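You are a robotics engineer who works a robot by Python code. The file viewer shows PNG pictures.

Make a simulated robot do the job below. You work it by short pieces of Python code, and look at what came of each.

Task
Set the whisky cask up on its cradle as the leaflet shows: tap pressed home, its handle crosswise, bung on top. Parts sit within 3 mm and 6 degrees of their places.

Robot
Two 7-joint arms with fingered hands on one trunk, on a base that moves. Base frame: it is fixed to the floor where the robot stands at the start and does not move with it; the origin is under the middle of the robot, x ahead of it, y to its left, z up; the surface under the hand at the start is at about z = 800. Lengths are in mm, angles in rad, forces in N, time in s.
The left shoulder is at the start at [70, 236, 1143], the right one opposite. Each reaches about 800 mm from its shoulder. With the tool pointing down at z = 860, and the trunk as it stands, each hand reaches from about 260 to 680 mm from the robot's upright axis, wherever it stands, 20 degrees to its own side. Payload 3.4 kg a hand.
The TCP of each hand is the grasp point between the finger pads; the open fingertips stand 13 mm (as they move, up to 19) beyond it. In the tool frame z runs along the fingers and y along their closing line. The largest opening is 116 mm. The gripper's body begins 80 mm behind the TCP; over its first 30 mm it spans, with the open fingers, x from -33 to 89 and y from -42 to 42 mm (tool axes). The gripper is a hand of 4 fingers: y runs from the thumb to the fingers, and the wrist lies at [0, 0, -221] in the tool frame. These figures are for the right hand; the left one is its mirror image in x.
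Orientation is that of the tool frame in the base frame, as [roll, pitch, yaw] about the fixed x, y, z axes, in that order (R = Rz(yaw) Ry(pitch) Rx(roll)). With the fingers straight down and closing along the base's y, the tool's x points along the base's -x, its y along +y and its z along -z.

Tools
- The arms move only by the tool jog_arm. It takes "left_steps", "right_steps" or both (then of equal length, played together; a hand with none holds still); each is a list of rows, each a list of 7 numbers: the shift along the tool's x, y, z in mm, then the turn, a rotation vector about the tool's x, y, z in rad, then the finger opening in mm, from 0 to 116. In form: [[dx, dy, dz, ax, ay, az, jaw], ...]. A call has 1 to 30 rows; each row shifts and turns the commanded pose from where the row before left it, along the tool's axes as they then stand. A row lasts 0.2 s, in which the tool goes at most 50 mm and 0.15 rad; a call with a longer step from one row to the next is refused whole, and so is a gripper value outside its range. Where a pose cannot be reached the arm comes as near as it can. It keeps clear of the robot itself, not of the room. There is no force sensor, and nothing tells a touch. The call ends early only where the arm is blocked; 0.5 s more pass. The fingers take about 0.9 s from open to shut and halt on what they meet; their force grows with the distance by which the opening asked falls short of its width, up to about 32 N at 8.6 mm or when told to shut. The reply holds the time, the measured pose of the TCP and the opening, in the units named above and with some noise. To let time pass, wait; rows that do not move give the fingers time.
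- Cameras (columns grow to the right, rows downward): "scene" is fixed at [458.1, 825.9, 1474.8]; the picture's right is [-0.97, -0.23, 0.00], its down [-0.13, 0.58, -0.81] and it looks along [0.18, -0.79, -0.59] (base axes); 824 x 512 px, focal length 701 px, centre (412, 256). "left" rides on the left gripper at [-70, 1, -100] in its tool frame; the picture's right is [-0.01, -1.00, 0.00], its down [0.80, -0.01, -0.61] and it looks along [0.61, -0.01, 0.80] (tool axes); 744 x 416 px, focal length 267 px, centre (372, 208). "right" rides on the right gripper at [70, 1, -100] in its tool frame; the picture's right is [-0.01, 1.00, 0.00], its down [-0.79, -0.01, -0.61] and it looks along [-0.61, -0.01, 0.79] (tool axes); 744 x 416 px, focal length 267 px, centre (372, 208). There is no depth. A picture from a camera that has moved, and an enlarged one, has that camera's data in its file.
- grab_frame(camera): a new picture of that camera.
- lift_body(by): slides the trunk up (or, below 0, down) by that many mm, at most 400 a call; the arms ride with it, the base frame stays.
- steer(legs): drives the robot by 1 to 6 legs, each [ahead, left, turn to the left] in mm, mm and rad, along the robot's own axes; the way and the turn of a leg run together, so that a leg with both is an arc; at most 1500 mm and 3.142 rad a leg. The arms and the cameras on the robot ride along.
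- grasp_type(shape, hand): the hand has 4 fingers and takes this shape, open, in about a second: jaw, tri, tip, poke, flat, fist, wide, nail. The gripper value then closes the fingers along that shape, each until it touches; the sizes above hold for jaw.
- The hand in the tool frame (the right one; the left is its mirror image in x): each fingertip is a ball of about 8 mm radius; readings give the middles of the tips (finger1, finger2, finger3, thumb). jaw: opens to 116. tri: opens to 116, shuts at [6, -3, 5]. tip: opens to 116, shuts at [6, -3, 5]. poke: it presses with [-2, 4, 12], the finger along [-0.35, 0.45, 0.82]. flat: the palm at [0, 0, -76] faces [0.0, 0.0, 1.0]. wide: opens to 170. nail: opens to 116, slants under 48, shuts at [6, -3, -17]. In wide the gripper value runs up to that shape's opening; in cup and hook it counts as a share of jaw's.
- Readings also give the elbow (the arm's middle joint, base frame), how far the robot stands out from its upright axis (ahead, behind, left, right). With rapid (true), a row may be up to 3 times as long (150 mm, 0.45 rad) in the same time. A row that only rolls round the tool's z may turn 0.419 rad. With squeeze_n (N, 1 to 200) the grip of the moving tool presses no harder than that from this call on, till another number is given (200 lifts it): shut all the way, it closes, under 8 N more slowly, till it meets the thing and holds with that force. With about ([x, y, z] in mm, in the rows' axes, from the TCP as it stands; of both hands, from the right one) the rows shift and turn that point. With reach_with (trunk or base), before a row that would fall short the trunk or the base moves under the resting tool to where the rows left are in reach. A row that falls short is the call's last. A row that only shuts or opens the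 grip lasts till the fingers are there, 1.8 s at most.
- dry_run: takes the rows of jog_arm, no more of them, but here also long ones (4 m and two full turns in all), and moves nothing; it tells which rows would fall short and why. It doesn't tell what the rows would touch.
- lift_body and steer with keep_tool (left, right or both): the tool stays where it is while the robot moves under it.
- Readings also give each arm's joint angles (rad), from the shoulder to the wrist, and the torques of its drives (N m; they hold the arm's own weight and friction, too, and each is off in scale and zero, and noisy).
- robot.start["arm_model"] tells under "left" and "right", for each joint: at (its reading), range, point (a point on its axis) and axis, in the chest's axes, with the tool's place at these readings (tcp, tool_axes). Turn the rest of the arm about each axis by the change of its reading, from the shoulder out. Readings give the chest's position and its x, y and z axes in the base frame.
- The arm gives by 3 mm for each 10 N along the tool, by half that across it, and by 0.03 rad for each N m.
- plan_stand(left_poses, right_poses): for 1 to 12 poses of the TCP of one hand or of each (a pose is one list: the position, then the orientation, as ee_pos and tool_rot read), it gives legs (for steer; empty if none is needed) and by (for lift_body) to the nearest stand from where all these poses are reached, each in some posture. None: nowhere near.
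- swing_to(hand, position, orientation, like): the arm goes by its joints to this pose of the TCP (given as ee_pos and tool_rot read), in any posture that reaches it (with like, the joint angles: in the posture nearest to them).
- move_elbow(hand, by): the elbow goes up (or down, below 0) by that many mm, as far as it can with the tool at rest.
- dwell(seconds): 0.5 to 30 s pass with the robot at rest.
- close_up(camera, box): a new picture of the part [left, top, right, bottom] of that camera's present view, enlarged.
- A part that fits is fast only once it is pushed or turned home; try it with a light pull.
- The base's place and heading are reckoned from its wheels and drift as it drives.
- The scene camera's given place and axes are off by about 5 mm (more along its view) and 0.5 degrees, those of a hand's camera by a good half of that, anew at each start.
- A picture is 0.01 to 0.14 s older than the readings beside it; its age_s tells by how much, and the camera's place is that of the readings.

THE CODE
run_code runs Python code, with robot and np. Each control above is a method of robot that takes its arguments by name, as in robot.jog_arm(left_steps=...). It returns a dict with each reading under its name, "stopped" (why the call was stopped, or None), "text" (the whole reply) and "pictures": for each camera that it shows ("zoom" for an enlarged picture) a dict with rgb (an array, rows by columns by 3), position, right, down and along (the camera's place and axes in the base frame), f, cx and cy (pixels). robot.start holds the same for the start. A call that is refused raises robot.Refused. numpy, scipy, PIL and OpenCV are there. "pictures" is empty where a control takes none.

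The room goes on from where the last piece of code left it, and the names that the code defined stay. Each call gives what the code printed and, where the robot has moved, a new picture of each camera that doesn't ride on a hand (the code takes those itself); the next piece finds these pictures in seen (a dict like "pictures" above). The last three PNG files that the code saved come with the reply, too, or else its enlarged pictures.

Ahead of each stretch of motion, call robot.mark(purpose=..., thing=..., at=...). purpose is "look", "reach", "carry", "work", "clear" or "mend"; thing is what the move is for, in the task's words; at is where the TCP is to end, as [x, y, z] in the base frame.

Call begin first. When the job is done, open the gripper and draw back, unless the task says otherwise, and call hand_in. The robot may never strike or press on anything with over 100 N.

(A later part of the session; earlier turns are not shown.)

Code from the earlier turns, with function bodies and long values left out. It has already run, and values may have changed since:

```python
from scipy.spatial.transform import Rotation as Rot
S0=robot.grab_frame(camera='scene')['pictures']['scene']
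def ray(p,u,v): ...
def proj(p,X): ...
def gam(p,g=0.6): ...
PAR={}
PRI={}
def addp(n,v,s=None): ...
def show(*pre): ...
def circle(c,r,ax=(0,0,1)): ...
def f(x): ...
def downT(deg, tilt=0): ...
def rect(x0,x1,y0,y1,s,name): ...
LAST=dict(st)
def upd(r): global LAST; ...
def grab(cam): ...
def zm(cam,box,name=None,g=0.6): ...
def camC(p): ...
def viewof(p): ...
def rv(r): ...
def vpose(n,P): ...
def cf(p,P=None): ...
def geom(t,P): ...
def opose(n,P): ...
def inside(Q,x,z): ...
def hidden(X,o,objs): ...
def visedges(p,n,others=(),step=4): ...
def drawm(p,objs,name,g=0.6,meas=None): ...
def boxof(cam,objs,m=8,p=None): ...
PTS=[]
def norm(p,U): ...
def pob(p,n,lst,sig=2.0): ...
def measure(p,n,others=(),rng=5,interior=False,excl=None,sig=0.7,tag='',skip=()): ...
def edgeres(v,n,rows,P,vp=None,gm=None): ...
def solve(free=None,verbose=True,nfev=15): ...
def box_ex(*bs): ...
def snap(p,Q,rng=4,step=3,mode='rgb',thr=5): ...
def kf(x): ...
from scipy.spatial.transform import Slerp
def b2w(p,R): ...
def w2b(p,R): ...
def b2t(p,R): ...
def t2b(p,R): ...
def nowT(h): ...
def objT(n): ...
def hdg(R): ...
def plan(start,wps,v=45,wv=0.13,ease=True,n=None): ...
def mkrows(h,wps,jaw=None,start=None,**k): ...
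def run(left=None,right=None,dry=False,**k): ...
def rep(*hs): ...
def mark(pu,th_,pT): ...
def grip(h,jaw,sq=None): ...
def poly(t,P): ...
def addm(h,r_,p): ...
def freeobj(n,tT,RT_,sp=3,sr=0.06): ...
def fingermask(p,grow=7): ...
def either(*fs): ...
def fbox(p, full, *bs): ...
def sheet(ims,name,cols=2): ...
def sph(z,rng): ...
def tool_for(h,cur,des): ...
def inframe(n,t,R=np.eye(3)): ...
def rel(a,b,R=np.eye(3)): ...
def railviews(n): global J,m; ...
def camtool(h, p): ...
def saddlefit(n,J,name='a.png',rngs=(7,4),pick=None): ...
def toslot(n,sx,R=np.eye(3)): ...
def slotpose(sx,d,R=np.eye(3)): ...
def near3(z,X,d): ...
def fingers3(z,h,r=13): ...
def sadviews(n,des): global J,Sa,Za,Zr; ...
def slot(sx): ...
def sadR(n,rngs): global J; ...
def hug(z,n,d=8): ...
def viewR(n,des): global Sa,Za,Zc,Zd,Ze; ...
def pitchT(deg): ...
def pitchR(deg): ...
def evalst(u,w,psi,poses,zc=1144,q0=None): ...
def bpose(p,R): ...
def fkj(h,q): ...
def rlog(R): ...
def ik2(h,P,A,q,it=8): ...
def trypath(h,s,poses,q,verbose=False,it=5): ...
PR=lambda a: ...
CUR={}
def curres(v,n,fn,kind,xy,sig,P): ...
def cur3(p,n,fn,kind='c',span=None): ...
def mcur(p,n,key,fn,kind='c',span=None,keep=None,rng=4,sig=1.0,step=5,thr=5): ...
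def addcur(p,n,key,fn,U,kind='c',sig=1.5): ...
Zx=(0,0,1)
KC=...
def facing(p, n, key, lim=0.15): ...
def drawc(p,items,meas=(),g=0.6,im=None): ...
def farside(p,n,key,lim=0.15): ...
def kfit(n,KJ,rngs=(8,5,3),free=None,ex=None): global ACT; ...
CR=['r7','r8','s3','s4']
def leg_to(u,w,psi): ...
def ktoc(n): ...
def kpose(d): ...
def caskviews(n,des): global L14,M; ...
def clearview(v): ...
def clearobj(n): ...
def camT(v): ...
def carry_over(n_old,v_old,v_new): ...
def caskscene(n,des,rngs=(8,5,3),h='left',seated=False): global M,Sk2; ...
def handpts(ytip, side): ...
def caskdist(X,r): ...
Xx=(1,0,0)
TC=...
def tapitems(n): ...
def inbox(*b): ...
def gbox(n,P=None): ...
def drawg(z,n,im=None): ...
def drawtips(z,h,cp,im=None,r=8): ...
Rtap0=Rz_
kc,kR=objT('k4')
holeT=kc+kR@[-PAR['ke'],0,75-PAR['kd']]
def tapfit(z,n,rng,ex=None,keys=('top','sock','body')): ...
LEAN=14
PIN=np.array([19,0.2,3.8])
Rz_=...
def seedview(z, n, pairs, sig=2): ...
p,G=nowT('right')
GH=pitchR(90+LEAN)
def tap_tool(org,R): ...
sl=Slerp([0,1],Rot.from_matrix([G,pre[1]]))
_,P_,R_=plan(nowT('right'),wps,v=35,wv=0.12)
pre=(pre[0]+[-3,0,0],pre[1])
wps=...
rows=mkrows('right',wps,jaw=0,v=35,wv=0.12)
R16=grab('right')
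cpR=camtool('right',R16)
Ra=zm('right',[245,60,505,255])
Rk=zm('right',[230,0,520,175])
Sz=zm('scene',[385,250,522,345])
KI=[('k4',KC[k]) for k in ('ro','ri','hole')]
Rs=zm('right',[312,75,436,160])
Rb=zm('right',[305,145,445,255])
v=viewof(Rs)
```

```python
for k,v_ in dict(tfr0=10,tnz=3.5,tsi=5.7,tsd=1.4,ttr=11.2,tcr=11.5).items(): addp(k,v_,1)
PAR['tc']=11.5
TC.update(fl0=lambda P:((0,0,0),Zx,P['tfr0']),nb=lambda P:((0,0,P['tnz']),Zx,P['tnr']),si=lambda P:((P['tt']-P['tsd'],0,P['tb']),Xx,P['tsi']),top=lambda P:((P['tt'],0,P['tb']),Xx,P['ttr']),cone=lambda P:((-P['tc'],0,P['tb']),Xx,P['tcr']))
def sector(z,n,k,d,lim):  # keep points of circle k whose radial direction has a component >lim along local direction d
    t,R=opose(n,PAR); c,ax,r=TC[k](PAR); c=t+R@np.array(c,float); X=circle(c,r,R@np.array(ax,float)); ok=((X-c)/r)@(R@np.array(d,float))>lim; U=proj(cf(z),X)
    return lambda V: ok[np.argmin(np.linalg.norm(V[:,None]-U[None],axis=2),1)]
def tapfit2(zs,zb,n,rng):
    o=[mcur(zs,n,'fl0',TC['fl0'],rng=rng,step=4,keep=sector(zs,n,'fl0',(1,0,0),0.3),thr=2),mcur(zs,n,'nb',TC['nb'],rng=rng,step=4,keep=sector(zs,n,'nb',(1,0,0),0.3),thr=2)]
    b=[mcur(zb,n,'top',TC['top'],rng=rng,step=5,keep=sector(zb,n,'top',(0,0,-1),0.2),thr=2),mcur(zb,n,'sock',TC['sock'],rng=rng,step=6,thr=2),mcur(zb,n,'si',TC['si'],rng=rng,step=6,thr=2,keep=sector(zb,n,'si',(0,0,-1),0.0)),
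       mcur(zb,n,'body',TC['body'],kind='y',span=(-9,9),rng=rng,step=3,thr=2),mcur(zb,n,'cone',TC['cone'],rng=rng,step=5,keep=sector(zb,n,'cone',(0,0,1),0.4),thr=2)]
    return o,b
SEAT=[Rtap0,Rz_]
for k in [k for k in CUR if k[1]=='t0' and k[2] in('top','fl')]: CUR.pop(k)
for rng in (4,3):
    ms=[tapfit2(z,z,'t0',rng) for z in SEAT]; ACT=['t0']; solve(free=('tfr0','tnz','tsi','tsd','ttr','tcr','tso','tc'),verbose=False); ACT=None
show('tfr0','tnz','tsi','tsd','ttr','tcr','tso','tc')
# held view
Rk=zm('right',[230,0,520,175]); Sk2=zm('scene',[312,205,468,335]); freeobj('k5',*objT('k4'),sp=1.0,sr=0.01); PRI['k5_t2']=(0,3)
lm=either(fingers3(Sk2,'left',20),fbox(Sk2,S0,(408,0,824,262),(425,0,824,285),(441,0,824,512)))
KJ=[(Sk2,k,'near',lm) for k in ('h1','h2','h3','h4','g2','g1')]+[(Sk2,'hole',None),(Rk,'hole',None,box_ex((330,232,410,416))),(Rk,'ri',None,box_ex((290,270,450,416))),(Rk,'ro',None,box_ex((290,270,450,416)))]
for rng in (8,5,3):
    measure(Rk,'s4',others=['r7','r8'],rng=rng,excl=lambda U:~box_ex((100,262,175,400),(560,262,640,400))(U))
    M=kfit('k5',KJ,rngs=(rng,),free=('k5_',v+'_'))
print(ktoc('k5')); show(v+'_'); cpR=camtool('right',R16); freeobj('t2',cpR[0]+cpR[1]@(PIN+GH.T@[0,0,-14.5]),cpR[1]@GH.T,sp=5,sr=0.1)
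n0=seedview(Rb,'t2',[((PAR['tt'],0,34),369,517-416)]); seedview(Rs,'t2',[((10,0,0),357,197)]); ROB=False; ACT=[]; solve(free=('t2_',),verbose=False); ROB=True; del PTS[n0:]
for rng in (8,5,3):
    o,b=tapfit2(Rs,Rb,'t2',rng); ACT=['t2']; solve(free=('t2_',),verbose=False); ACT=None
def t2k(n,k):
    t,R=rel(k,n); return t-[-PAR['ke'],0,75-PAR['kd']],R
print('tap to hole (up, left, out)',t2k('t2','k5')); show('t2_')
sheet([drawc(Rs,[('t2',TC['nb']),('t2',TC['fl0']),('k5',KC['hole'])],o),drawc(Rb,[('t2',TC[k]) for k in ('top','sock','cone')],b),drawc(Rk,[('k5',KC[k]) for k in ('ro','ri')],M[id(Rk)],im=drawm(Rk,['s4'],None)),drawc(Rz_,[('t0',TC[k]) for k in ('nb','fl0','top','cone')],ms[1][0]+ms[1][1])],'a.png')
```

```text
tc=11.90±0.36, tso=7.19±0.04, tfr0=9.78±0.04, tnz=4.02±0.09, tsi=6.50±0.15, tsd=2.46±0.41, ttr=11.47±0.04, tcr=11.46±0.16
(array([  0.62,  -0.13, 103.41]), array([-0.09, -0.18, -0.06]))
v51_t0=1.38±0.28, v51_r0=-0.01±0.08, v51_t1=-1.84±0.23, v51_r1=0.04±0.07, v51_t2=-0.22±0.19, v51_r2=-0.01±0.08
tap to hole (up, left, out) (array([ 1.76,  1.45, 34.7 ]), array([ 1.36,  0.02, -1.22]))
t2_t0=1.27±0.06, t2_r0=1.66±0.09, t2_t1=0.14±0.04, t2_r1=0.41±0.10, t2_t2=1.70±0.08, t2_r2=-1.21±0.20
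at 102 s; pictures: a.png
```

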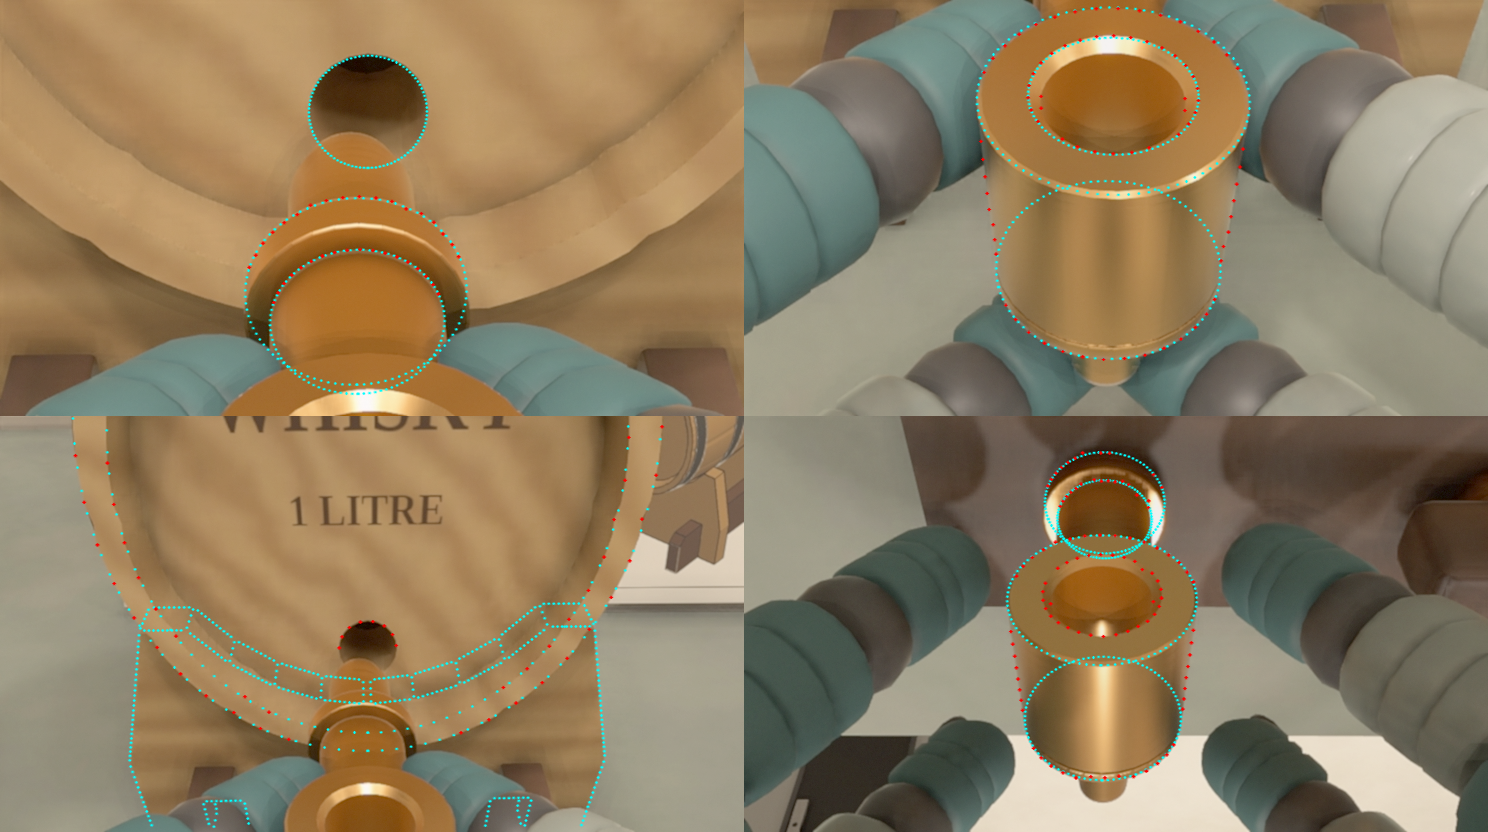

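```python
t,R=opose('t2',PAR); o_,d_=ray(cf(Rs),351,132); o_=R.T@(o_-t); d_=R.T@d_
print('nose top for radius',[(r_,round(float((o_+d_*(r_-o_[0])/d_[0])[2]),1)) for r_ in (4,4.5,5,6)])
def holepose(k,d): return inframe(k,np.array([-PAR['ke'],0,75-PAR['kd']])+d)
des=holepose('k5',[0,0,22.5]); mark('work','tap',tool_for('right',objT('t2'),holepose('k5',[0,0,0]))[0])
run(right=mkrows('right',[tool_for('right',objT('t2'),des)],n=3,ease=False)); rep('right')
def tapview(n,nprev,vprev,k,kprev,nose=True):
    global Rs,Rb,Rk,R16,v,Sz
    R16=grab('right'); addm('right',LAST,R16); Rs=zm('right',[312,75,436,160]); Rb=zm('right',[305,145,445,255]); Rk=zm('right',[205,0,545,200]); v=viewof(Rs)
    for i in range(3): PRI[f'{v}_t{i}']=(0,3); PAR[f'{v}_t{i}']=PAR[f'{vprev}_t{i}']
    freeobj(k,*objT(kprev),sp=1.0,sr=0.01); PRI[k+'_t2']=(0,3); Sk2=zm('scene',[312,205,468,335])
    lm=either(fingers3(Sk2,'left',20),fbox(Sk2,S0,(408,0,824,262),(425,0,824,285),(441,0,824,512)))
    kfit(k,[(Sk2,q,'near',lm) for q in ('h1','h2','h3','h4','g2','g1')],rngs=(8,4),free=(k+'_',))
    ex=either(fbox(Rk,R16,(338,100,408,416)),fingers3(Rk,'right',11))
    KJ=[(Rk,'ri',None,ex),(Rk,'ro',None,ex)]+([(Rs,'hole',None,lambda U:U[:,1]>np.percentile(U[:,1],45))] if nose else [])
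    for rng in (14,8,4): M=kfit(k,KJ,rngs=(rng,),free=(v+'_',) if rng>4 else (k+'_',v+'_'))
    freeobj(n,*carry_over(nprev,vprev,v),sp=3,sr=0.05)
    global ACT
    for rng in (10,5,3):
        o,b=tapfit2(Rs,Rb,n,rng); ACT=[n]; solve(free=(n+'_',),verbose=False); ACT=None
    print('cask',ktoc(k)); print('tap to hole (up, left, out)',t2k(n,k)); show(n+'_',v+'_')
    Sz=zm('scene',[385,255,522,340])
    sheet([drawc(Rs,[(n,TC['nb']),(n,TC['fl0']),(k,KC['hole'])],o),drawc(Rb,[(n,TC[q]) for q in ('top','sock','cone')],b),drawc(Rk,[(k,KC[q]) for q in ('ro','ri')],M[id(Rk)]),drawc(Sz,[(k,KC['hole']),(k,KC['ro']),(n,TC['fl0']),(n,lambda P:((0,0,-17),Zx,4.5))])],'a.png')
tapview('t3','t2',v,'k6','k5')
```

```text
nose top for radius [(4, -20.8), (4.5, -19.9), (5, -19.0), (6, -17.2)]
["right joints allow a turn about the tool's z of: [2.269, -1.047]"]
right T [499.47 259.92 856.  ] hdg 3.63 x [0.233, 0.015, 0.972] z [0.972, -0.024, -0.233] grip 9.6 
   q [ 2.04 -0.05 -2.29  2.2  -2.59  1.71  0.93] tq [10.3   3.66  3.   -2.25 -0.94  0.82  0.  ] elbow [ 351.   73. 1141.]
t 103.3 chest z 1031.4
cask (array([  0.46,  -0.04, 103.33]), array([-0.07, -0.09, -0.08]))
tap to hole (up, left, out) (array([ 0.23,  0.64, 22.49]), array([-0.26, -0.92, -1.8 ]))
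v52_t0=0.23±0.75, v52_r0=0.01±0.08, v52_t1=-1.60±0.35, v52_r1=-0.00±0.08, v52_t2=0.06±0.85, v52_r2=-0.00±0.08, t3_t0=0.79±0.06, t3_r0=-0.32±0.08, t3_t1=-0.12±0.04, t3_r1=-0.90±0.10, t3_t2=0.09±0.08, t3_r2=-1.65±0.19
at 103 s; pictures: scene, a.png
```

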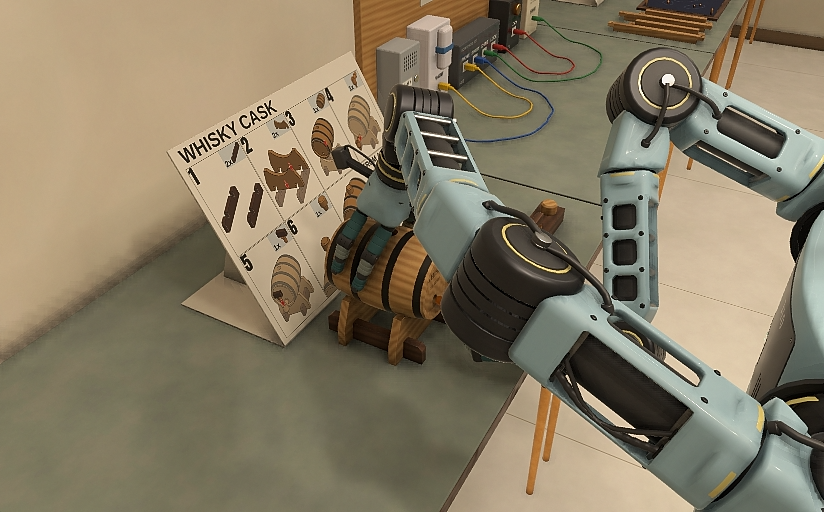

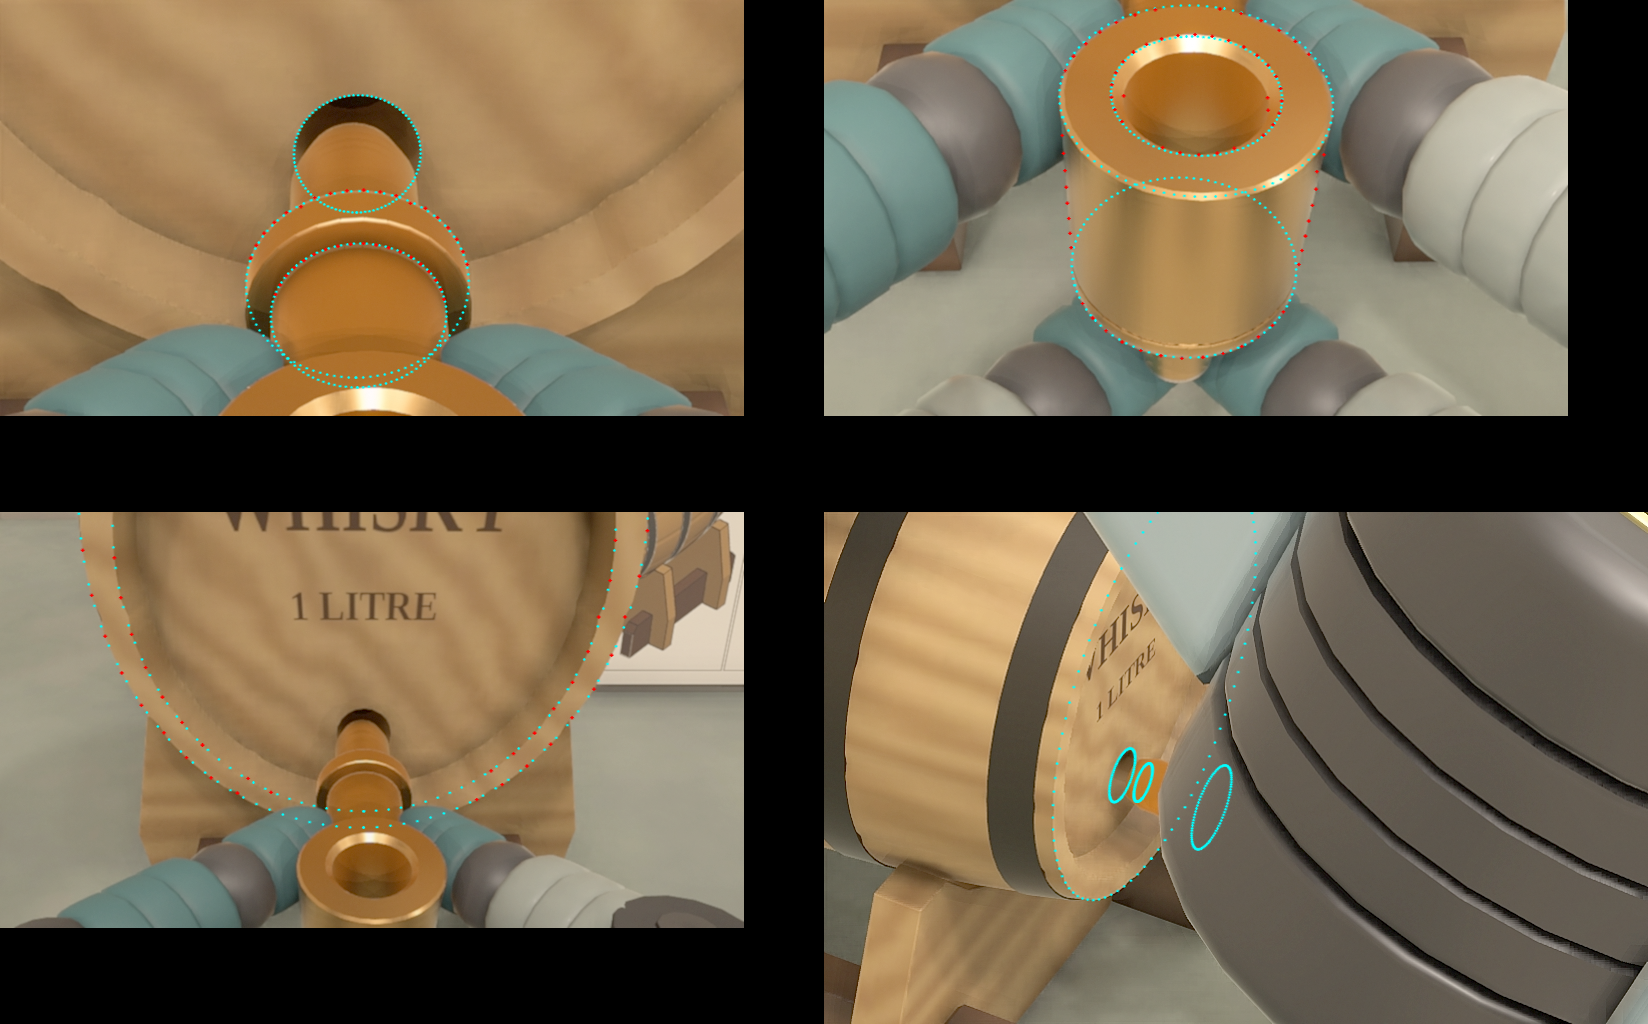

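```python
import inspect
rep('right'); rep('left')
print(t2k('t3','k6'))
```

```text
right T [499.47 259.92 856.  ] hdg 3.63 x [0.233, 0.015, 0.972] z [0.972, -0.024, -0.233] grip 9.6 
   q [ 2.04 -0.05 -2.29  2.2  -2.59  1.71  0.93] tq [10.3   3.66  3.   -2.25 -0.94  0.82  0.  ] elbow [ 351.   73. 1141.]
t 103.3 chest z 1031.4
left T [640.92 260.34 920.8 ] hdg -179.44 x [-0.951, -0.009, -0.31] z [0.31, -0.001, -0.951] grip 101.1 
   q [ 1.91 -0.01 -1.81  0.93 -1.41  1.4  -0.64] tq [11.48  2.51  4.34 -1.76 -0.08  0.49 -0.01] elbow [ 360.  484. 1115.]
t 103.3 chest z 1031.4
(array([ 0.23,  0.64, 22.49]), array([-0.26, -0.92, -1.8 ]))
at 103 s; pictures: none, as the robot has not moved
```

View /tmp/a.png

```text
The path /tmp/a.png does not exist. Please provide a valid path.
```

```python
import os
print(os.getcwd())
a=grab('right'); b=grab('scene')
from PIL import Image
Image.fromarray(a['rgb']).resize((1488,832)).save('r.png'); Image.fromarray(b['rgb']).resize((1648,1024)).save('s.png')
```

```text
/workdir/runs/start0
at 103 s; pictures: r.png, s.png
```

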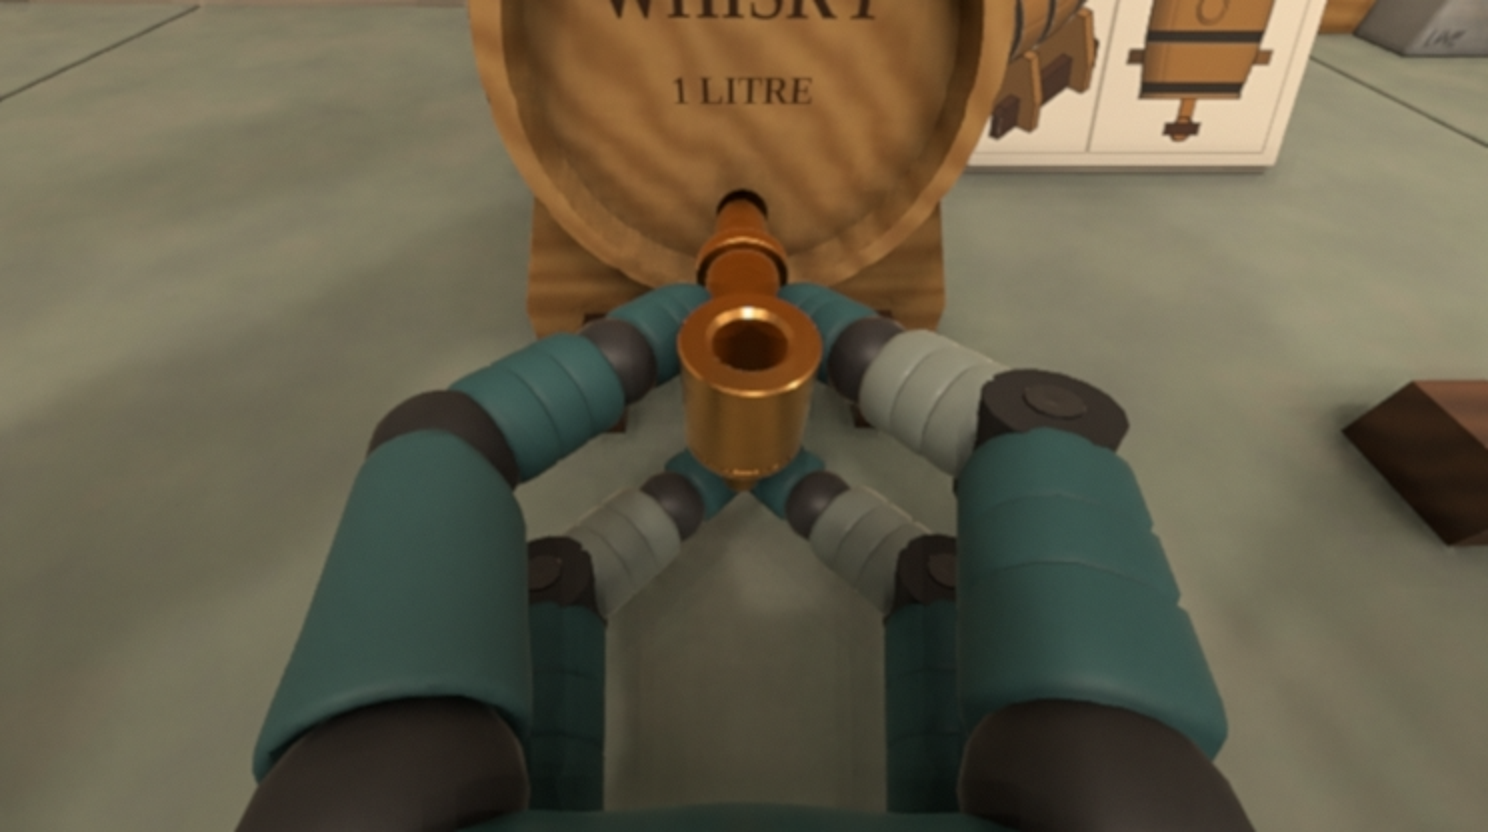

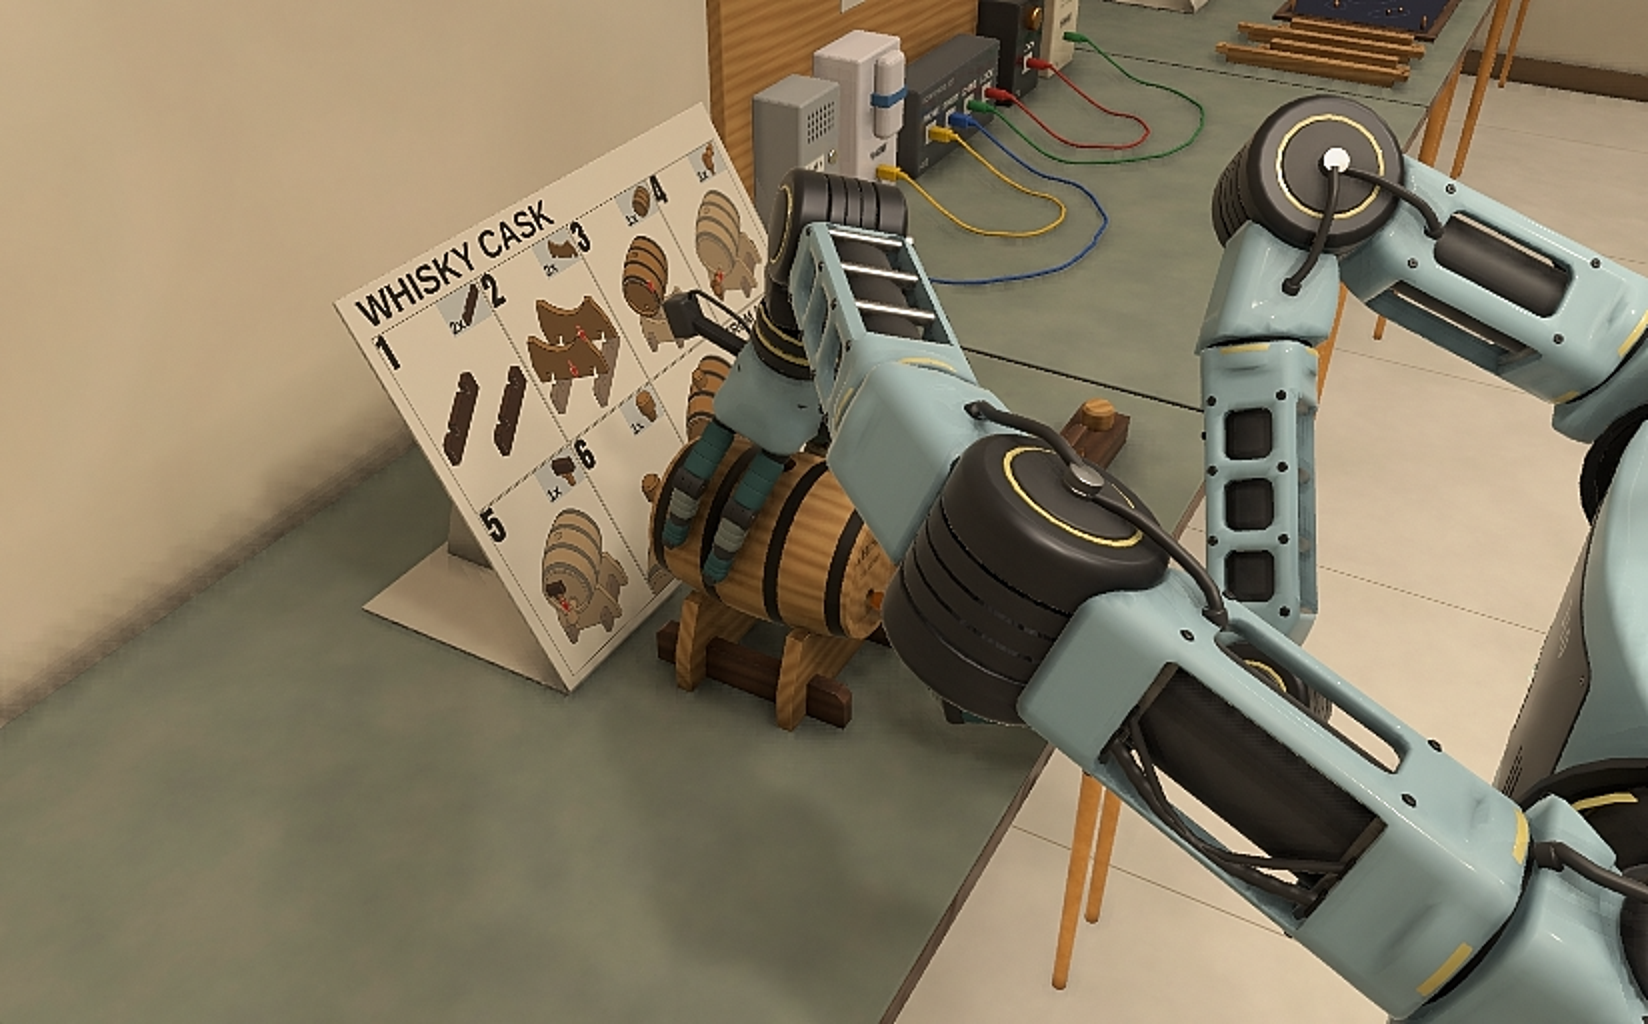

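```python
print(PAR['ke'],PAR['kd'])
for n in CR: print(n, objT(n)[0])
print({k:round(v,2) for k,v in PAR.items() if '_' not in k})
pg=tool_for('right',objT('t3'),holepose('k6',[0,0,0])); print(pg)
print(LAST['right_fingertips'], LAST['left_fingertips'])
```

```text
28.056262918702213 7.96893161831628
r7 [609.29 305.13 802.01]
r8 [610.24 215.14 802.01]
s3 [650.11 260.71 802.01]
s4 [569.87 259.4  802.01]
{'zt': np.float64(802.01), 'rL': np.float64(149.99), 'rT': np.float64(11.9), 'rH': np.float64(29.91), 'rc': np.float64(39.99), 'rnw': np.float64(12.67), 'rnz': np.float64(14.73), 'rb': np.float64(6.03), 'sL': np.float64(140.02), 'sT': np.float64(11.97), 'sH': np.float64(69.68), 'sh1': np.float64(29.76), 'sa1': np.float64(55.94), 'sa2': np.float64(44.5), 'sc': np.float64(44.97), 'snw': np.float64(12.89), 'snz': np.float64(14.98), 'hL': np.float64(179.98), 'hW': np.float64(43.96), 'hH': np.float64(25.98), 'rrb': np.float64(0.59), 'srb': np.float64(0.57), 'hrb': np.float64(0.24), 'sR': np.float64(57.77), 'rch': np.float64(1.45), 'sch': np.float64(1.2), 'kro': np.float64(48.97), 'kri': np.float64(43.91), 'kd': np.float64(7.97), 'ke': np.float64(28.06), 'khr': np.float64(6.27), 'kz1': np.float64(71.09), 'kz2': np.float64(60.75), 'kz3': np.float64(29.18), 'kz4': np.float64(18.77), 'kr1': np.float64(49.89), 'kr2': np.float64(52.24), 'kr3': np.float64(56.8), 'kr4': np.float64(57.55), 'kbr': np.float64(9.38), 'tb': np.float64(34.03), 'tr': np.float64(11.46), 'tt': np.float64(11.64), 'tc': np.float64(11.9), 'te': np.float64(30.12), 'ter': np.float64(3.91), 'tfr': np.float64(9.74), 'tfh': np.float64(3.73), 'tnr': np.float64(7.55), 'tsr': np.float64(5.7), 'gL': 36.0, 'gT': 12.0, 'gz0': 4.0, 'gz1': 22.0, 'gfr': 9.0, 'bR': 14.0, 'bz': 16.0, 'bz1': 19.0, 'bR1': 11.0, 'tso': np.float64(7.19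), 'tfr0': np.float64(9.78), 'tnz': np.float64(4.02), 'tsi': np.float64(6.5), 'tsd': np.float64(2.46), 'ttr': np.float64(11.47), 'tcr': np.float64(11.46)}
(array([521.64, 258.72, 856.16]), array([[ 0.25, -0.01,  0.97],
       [ 0.05, -1.  , -0.03],
       [ 0.97,  0.05, -0.25]]))
[[18.5, 12.1, 3.6], [-18.5, 5.3, 3.4], [-18.7, -3.4, 3.1], [19.2, -11.9, 3.0]] [[-19.4, 54.8, 5.0], [19.0, 62.4, 6.3], [18.8, -61.9, 6.4], [-19.1, -54.7, 4.9]]
at 103 s; pictures: none, as the robot has not moved
```

```python
mark('work','tap',pg[0])
p1=tool_for('right',objT('t3'),holepose('k6',[0,0,20.5]))
p2=tool_for('right',objT('t3'),holepose('k6',[0,0,9]))
rows=mkrows('right',[p1],n=1,ease=False)+mkrows('right',[p2],start=p1,n=4,ease=False)
print(np.round(rows,3))
run(right=rows); rep()
print(LAST['right_fingertips'])
tapview('t4','t3',v,'k7','k6',nose=False)
```

```text
[[ 0.49  1.36  1.63 -0.   -0.01 -0.03  0.  ]
 [ 0.72 -0.07  2.78  0.    0.    0.    0.  ]
 [ 0.72 -0.07  2.78  0.    0.    0.    0.  ]
 [ 0.72 -0.07  2.78  0.    0.    0.    0.  ]
 [ 0.72 -0.07  2.78  0.    0.    0.    0.  ]]
["right joints allow a turn about the tool's z of: [2.443, -1.047]"]
left T [641.11 260.39 920.8 ] hdg -179.38 x [-0.951, -0.01, -0.31] z [0.31, -0.002, -0.951] grip 101.1 
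   q [ 1.91 -0.01 -1.81  0.93 -1.41  1.39 -0.64] tq [11.39  2.31  4.22 -1.73 -0.08  0.6  -0.03] elbow [ 360.  484. 1115.]
right T [512.76 257.94 856.1 ] hdg 10.62 x [0.248, 0.046, 0.968] z [0.969, -0.021, -0.247] grip 9.6 
   q [ 2.05 -0.03 -2.3   2.18 -2.59  1.65  0.89] tq [11.11  2.38  3.13 -2.49 -0.76  0.82  0.  ] elbow [ 351.   70. 1141.]
t 105.0 chest z 1031.3
[[18.5, 12.1, 3.6], [-18.5, 5.3, 3.4], [-18.7, -3.4, 3.1], [19.2, -11.9, 3.0]]
cask (array([  0.5 ,   0.07, 103.35]), array([-0.07, -0.12, -0.06]))
tap to hole (up, left, out) (array([-0.12, -0.42,  9.44]), array([ 0.46, -0.35, -0.23]))
v53_t0=0.98±0.73, v53_r0=0.00±0.08, v53_t1=-1.24±0.36, v53_r1=-0.00±0.08, v53_t2=-0.25±0.85, v53_r2=-0.00±0.08, t4_t0=0.18±0.06, t4_r0=0.29±0.09, t4_t1=0.11±0.04, t4_r1=-0.37±0.10, t4_t2=0.05±0.08, t4_r2=-0.14±0.20
at 105 s; pictures: scene, a.png
```

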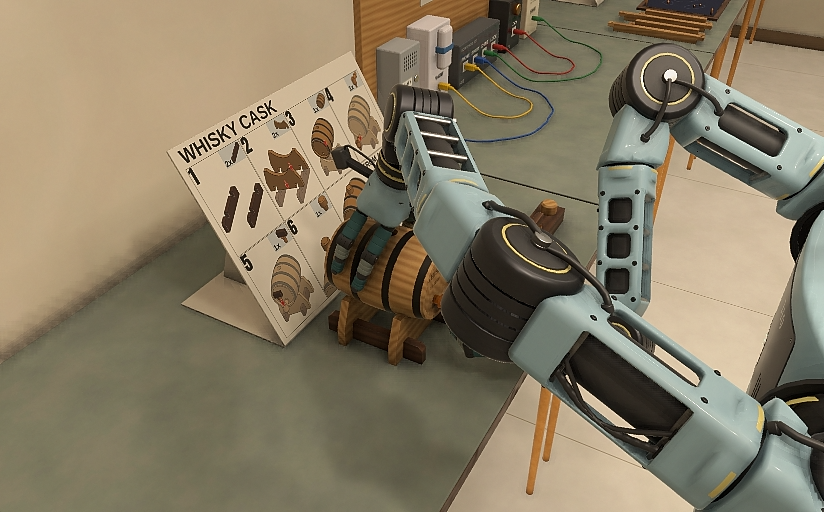

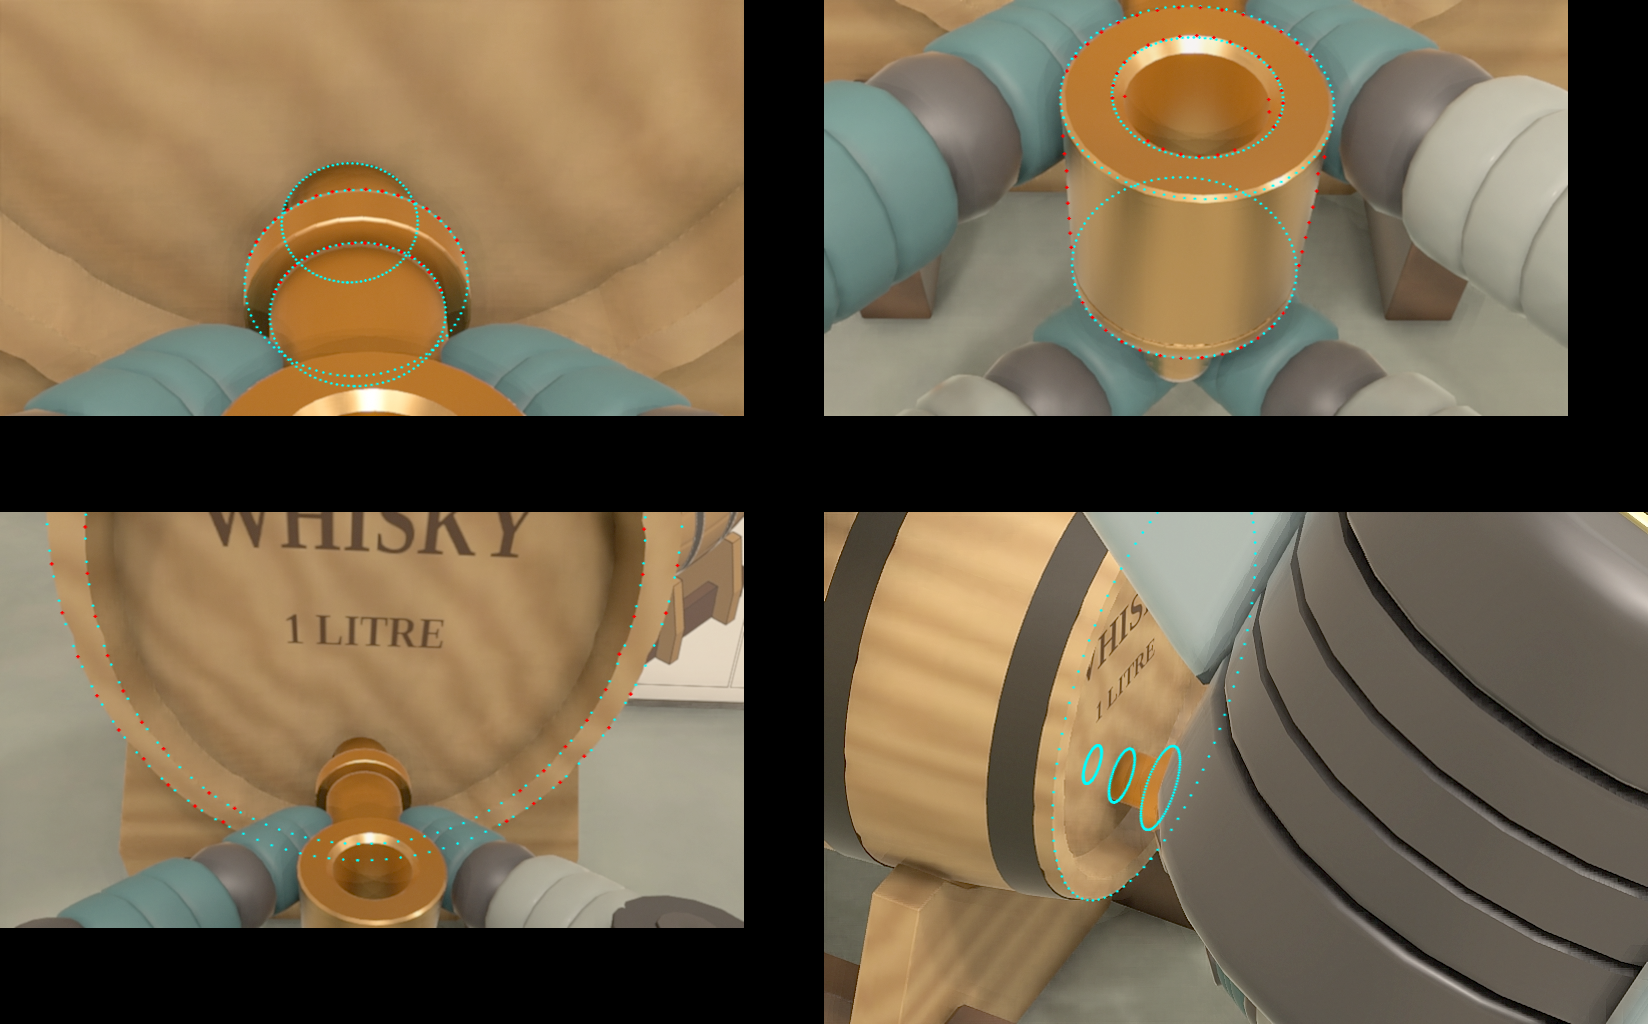

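```python
p2=tool_for('right',objT('t4'),holepose('k7',[0,-0.1,-2]))
p2=(p2[0],nowT('right')[1])
ax=objT('k7')[1][:,2]
p0,G0=nowT('right'); p2=(p0-ax*11.5,G0)
rows=mkrows('right',[p2],n=5,ease=False)
print(np.round(rows,3))
run(right=rows); rep()
print(LAST['right_fingertips'])
tapview('t5','t4',v,'k8','k7',nose=False)
```

```text
[[ 0.57 -0.04  2.23  0.    0.    0.    0.  ]
 [ 0.57 -0.04  2.23  0.    0.    0.    0.  ]
 [ 0.57 -0.04  2.23  0.    0.    0.    0.  ]
 [ 0.57 -0.04  2.23  0.    0.    0.    0.  ]
 [ 0.57 -0.04  2.23  0.    0.    0.    0.  ]]
["right joints allow a turn about the tool's z of: [2.443, -1.047]"]
left T [642.48 261.08 921.7 ] hdg -179.04 x [-0.95, -0.016, -0.313] z [0.313, 0.001, -0.95] grip 101.1 
   q [ 1.91 -0.01 -1.81  0.92 -1.41  1.39 -0.64] tq [11.16  1.32  4.3  -1.06  0.38  1.01 -0.1 ] elbow [ 362.  481. 1112.]
right T [521.55 257.63 855.7 ] hdg 11.14 x [0.249, 0.049, 0.967] z [0.968, -0.018, -0.249] grip 9.9 
   q [ 2.06 -0.02 -2.31  2.15 -2.6   1.62  0.87] tq [12.17  4.54  2.06 -5.27 -1.07  1.53  0.04] elbow [ 351.   66. 1141.]
t 106.6 chest z 1031.3
[[19.6, 11.7, 2.8], [-18.5, 5.3, 3.4], [-18.7, -3.4, 3.1], [19.2, -11.9, 3.0]]
cask (array([  1.15,   0.15, 103.42]), array([-0.07, -0.15,  0.12]))
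tap to hole (up, left, out) (array([ 0.47, -0.47,  1.31]), array([ 0.46,  1.09, -0.17]))
v54_t0=0.81±0.72, v54_r0=0.00±0.08, v54_t1=-2.28±0.35, v54_r1=0.00±0.08, v54_t2=0.31±0.83, v54_r2=0.00±0.08, t5_t0=-0.39±0.06, t5_r0=0.01±0.09, t5_t1=0.11±0.04, t5_r1=1.43±0.09, t5_t2=0.41±0.08, t5_r2=-0.16±0.22
at 107 s; pictures: scene, a.png
```

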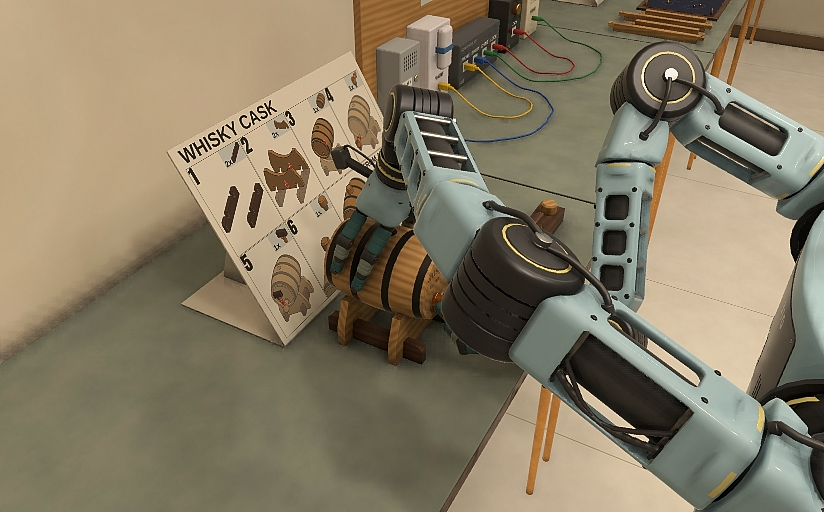

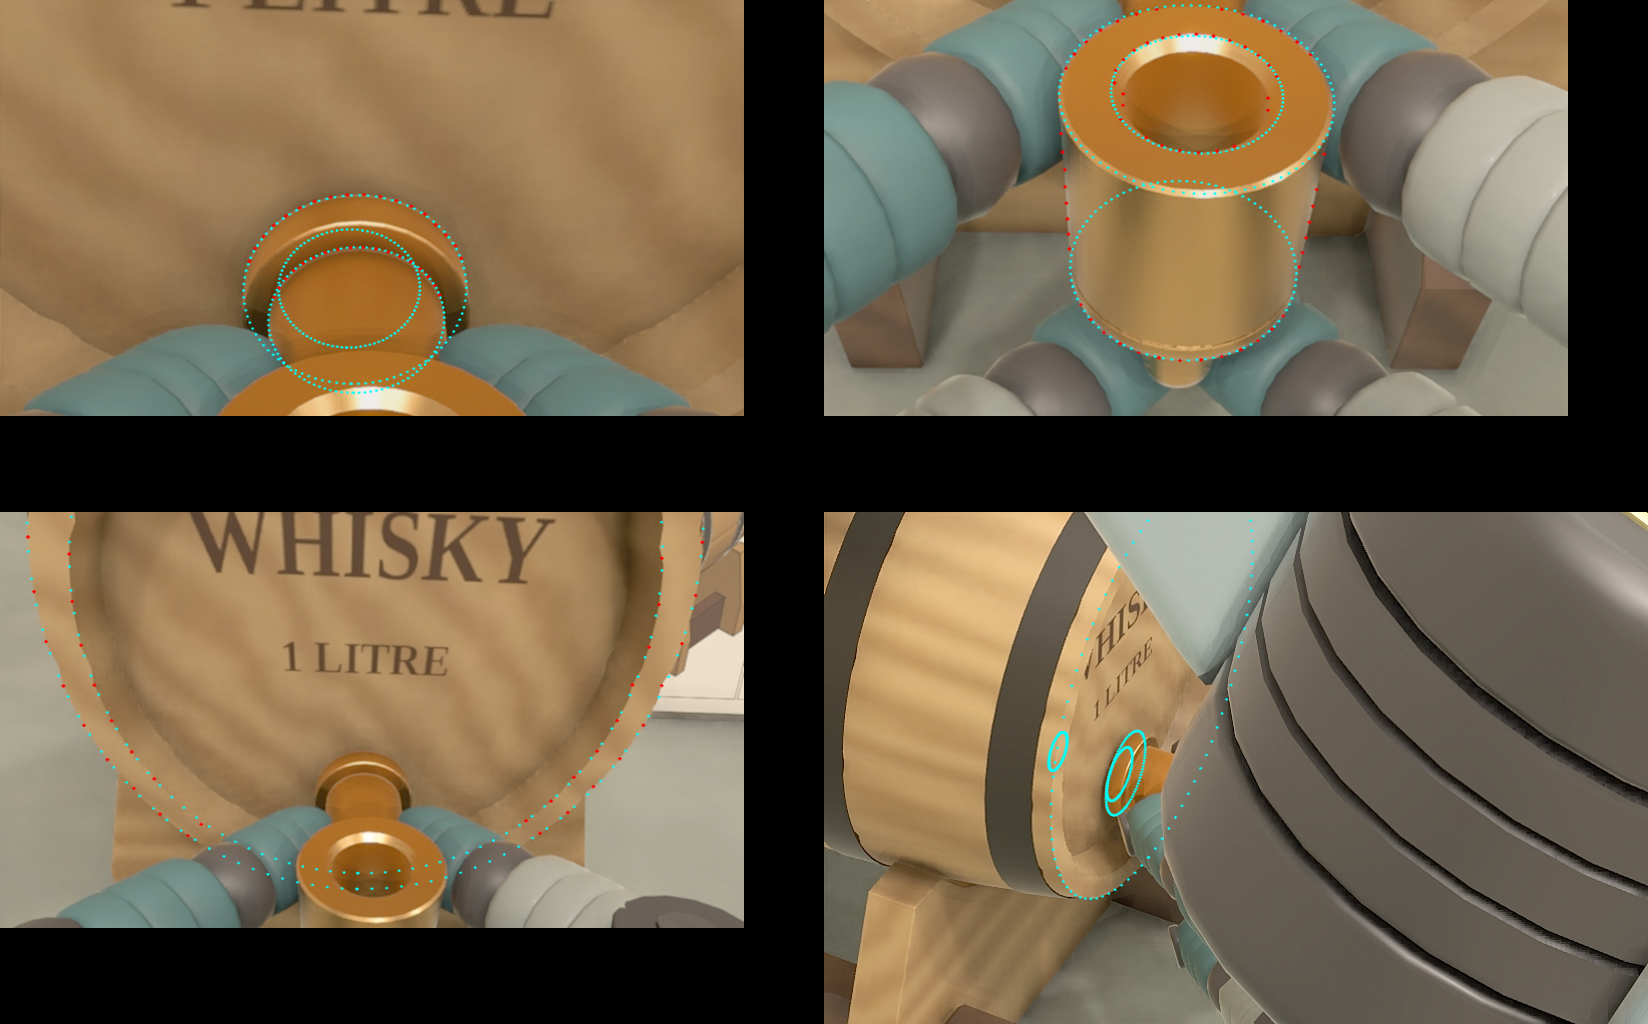

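```python
def push(dr,dl,n=3,up=0):
    pr,Gr=nowT('right'); pl,Gl=nowT('left')
    rr=mkrows('right',[(pr-ax*dr+[0,0,up],Gr)],n=n,ease=False); ll=mkrows('left',[(pl-ax*dl,Gl)],n=n,ease=False)
    run(left=ll,right=rr); rep(); print(LAST['right_fingertips'],LAST['left_fingertips'])
push(4,-2.2)
tapview('t6','t5',v,'k9','k8',nose=False)
```

```text
["left joints allow a turn about the tool's z of: [2.269, -3.665]", "right joints allow a turn about the tool's z of: [2.443, -1.047]"]
left T [642.4  261.37 921.7 ] hdg -178.98 x [-0.948, -0.017, -0.316] z [0.316, 0.002, -0.949] grip 101.1 
   q [ 1.91 -0.01 -1.81  0.93 -1.41  1.39 -0.63] tq [ 9.92 -0.34  4.72  1.42  1.81  1.98 -0.1 ] elbow [ 359.  482. 1118.]
right T [523.77 257.82 856.8 ] hdg 10.45 x [0.246, 0.045, 0.968] z [0.969, -0.02, -0.245] grip 9.9 
   q [ 2.06 -0.02 -2.31  2.15 -2.61  1.62  0.88] tq [13.52  5.81  2.05 -7.79 -1.46  1.54 -0.03] elbow [ 350.   65. 1139.]
t 107.9 chest z 1031.3
[[19.6, 11.7, 2.8], [-18.5, 5.3, 3.4], [-18.7, -3.4, 3.1], [17.9, -11.6, 3.0]] [[-19.4, 54.8, 5.0], [19.0, 62.4, 6.3], [19.6, -61.6, 5.3], [-19.1, -54.7, 4.9]]
cask (array([  1.2 ,   0.3 , 103.39]), array([-0.07, -0.21,  0.35]))
tap to hole (up, left, out) (array([-0.03, -0.1 ,  0.37]), array([ 0.14,  0.85, -0.12]))
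v55_t0=0.47±0.72, v55_r0=0.00±0.08, v55_t1=-1.66±0.35, v55_r1=0.00±0.08, v55_t2=0.37±0.83, v55_r2=-0.00±0.08, t6_t0=-0.56±0.06, t6_r0=-0.10±0.09, t6_t1=0.02±0.05, t6_r1=-0.07±0.09, t6_t2=0.48±0.08, t6_r2=0.39±0.22
at 108 s; pictures: scene, a.png
```

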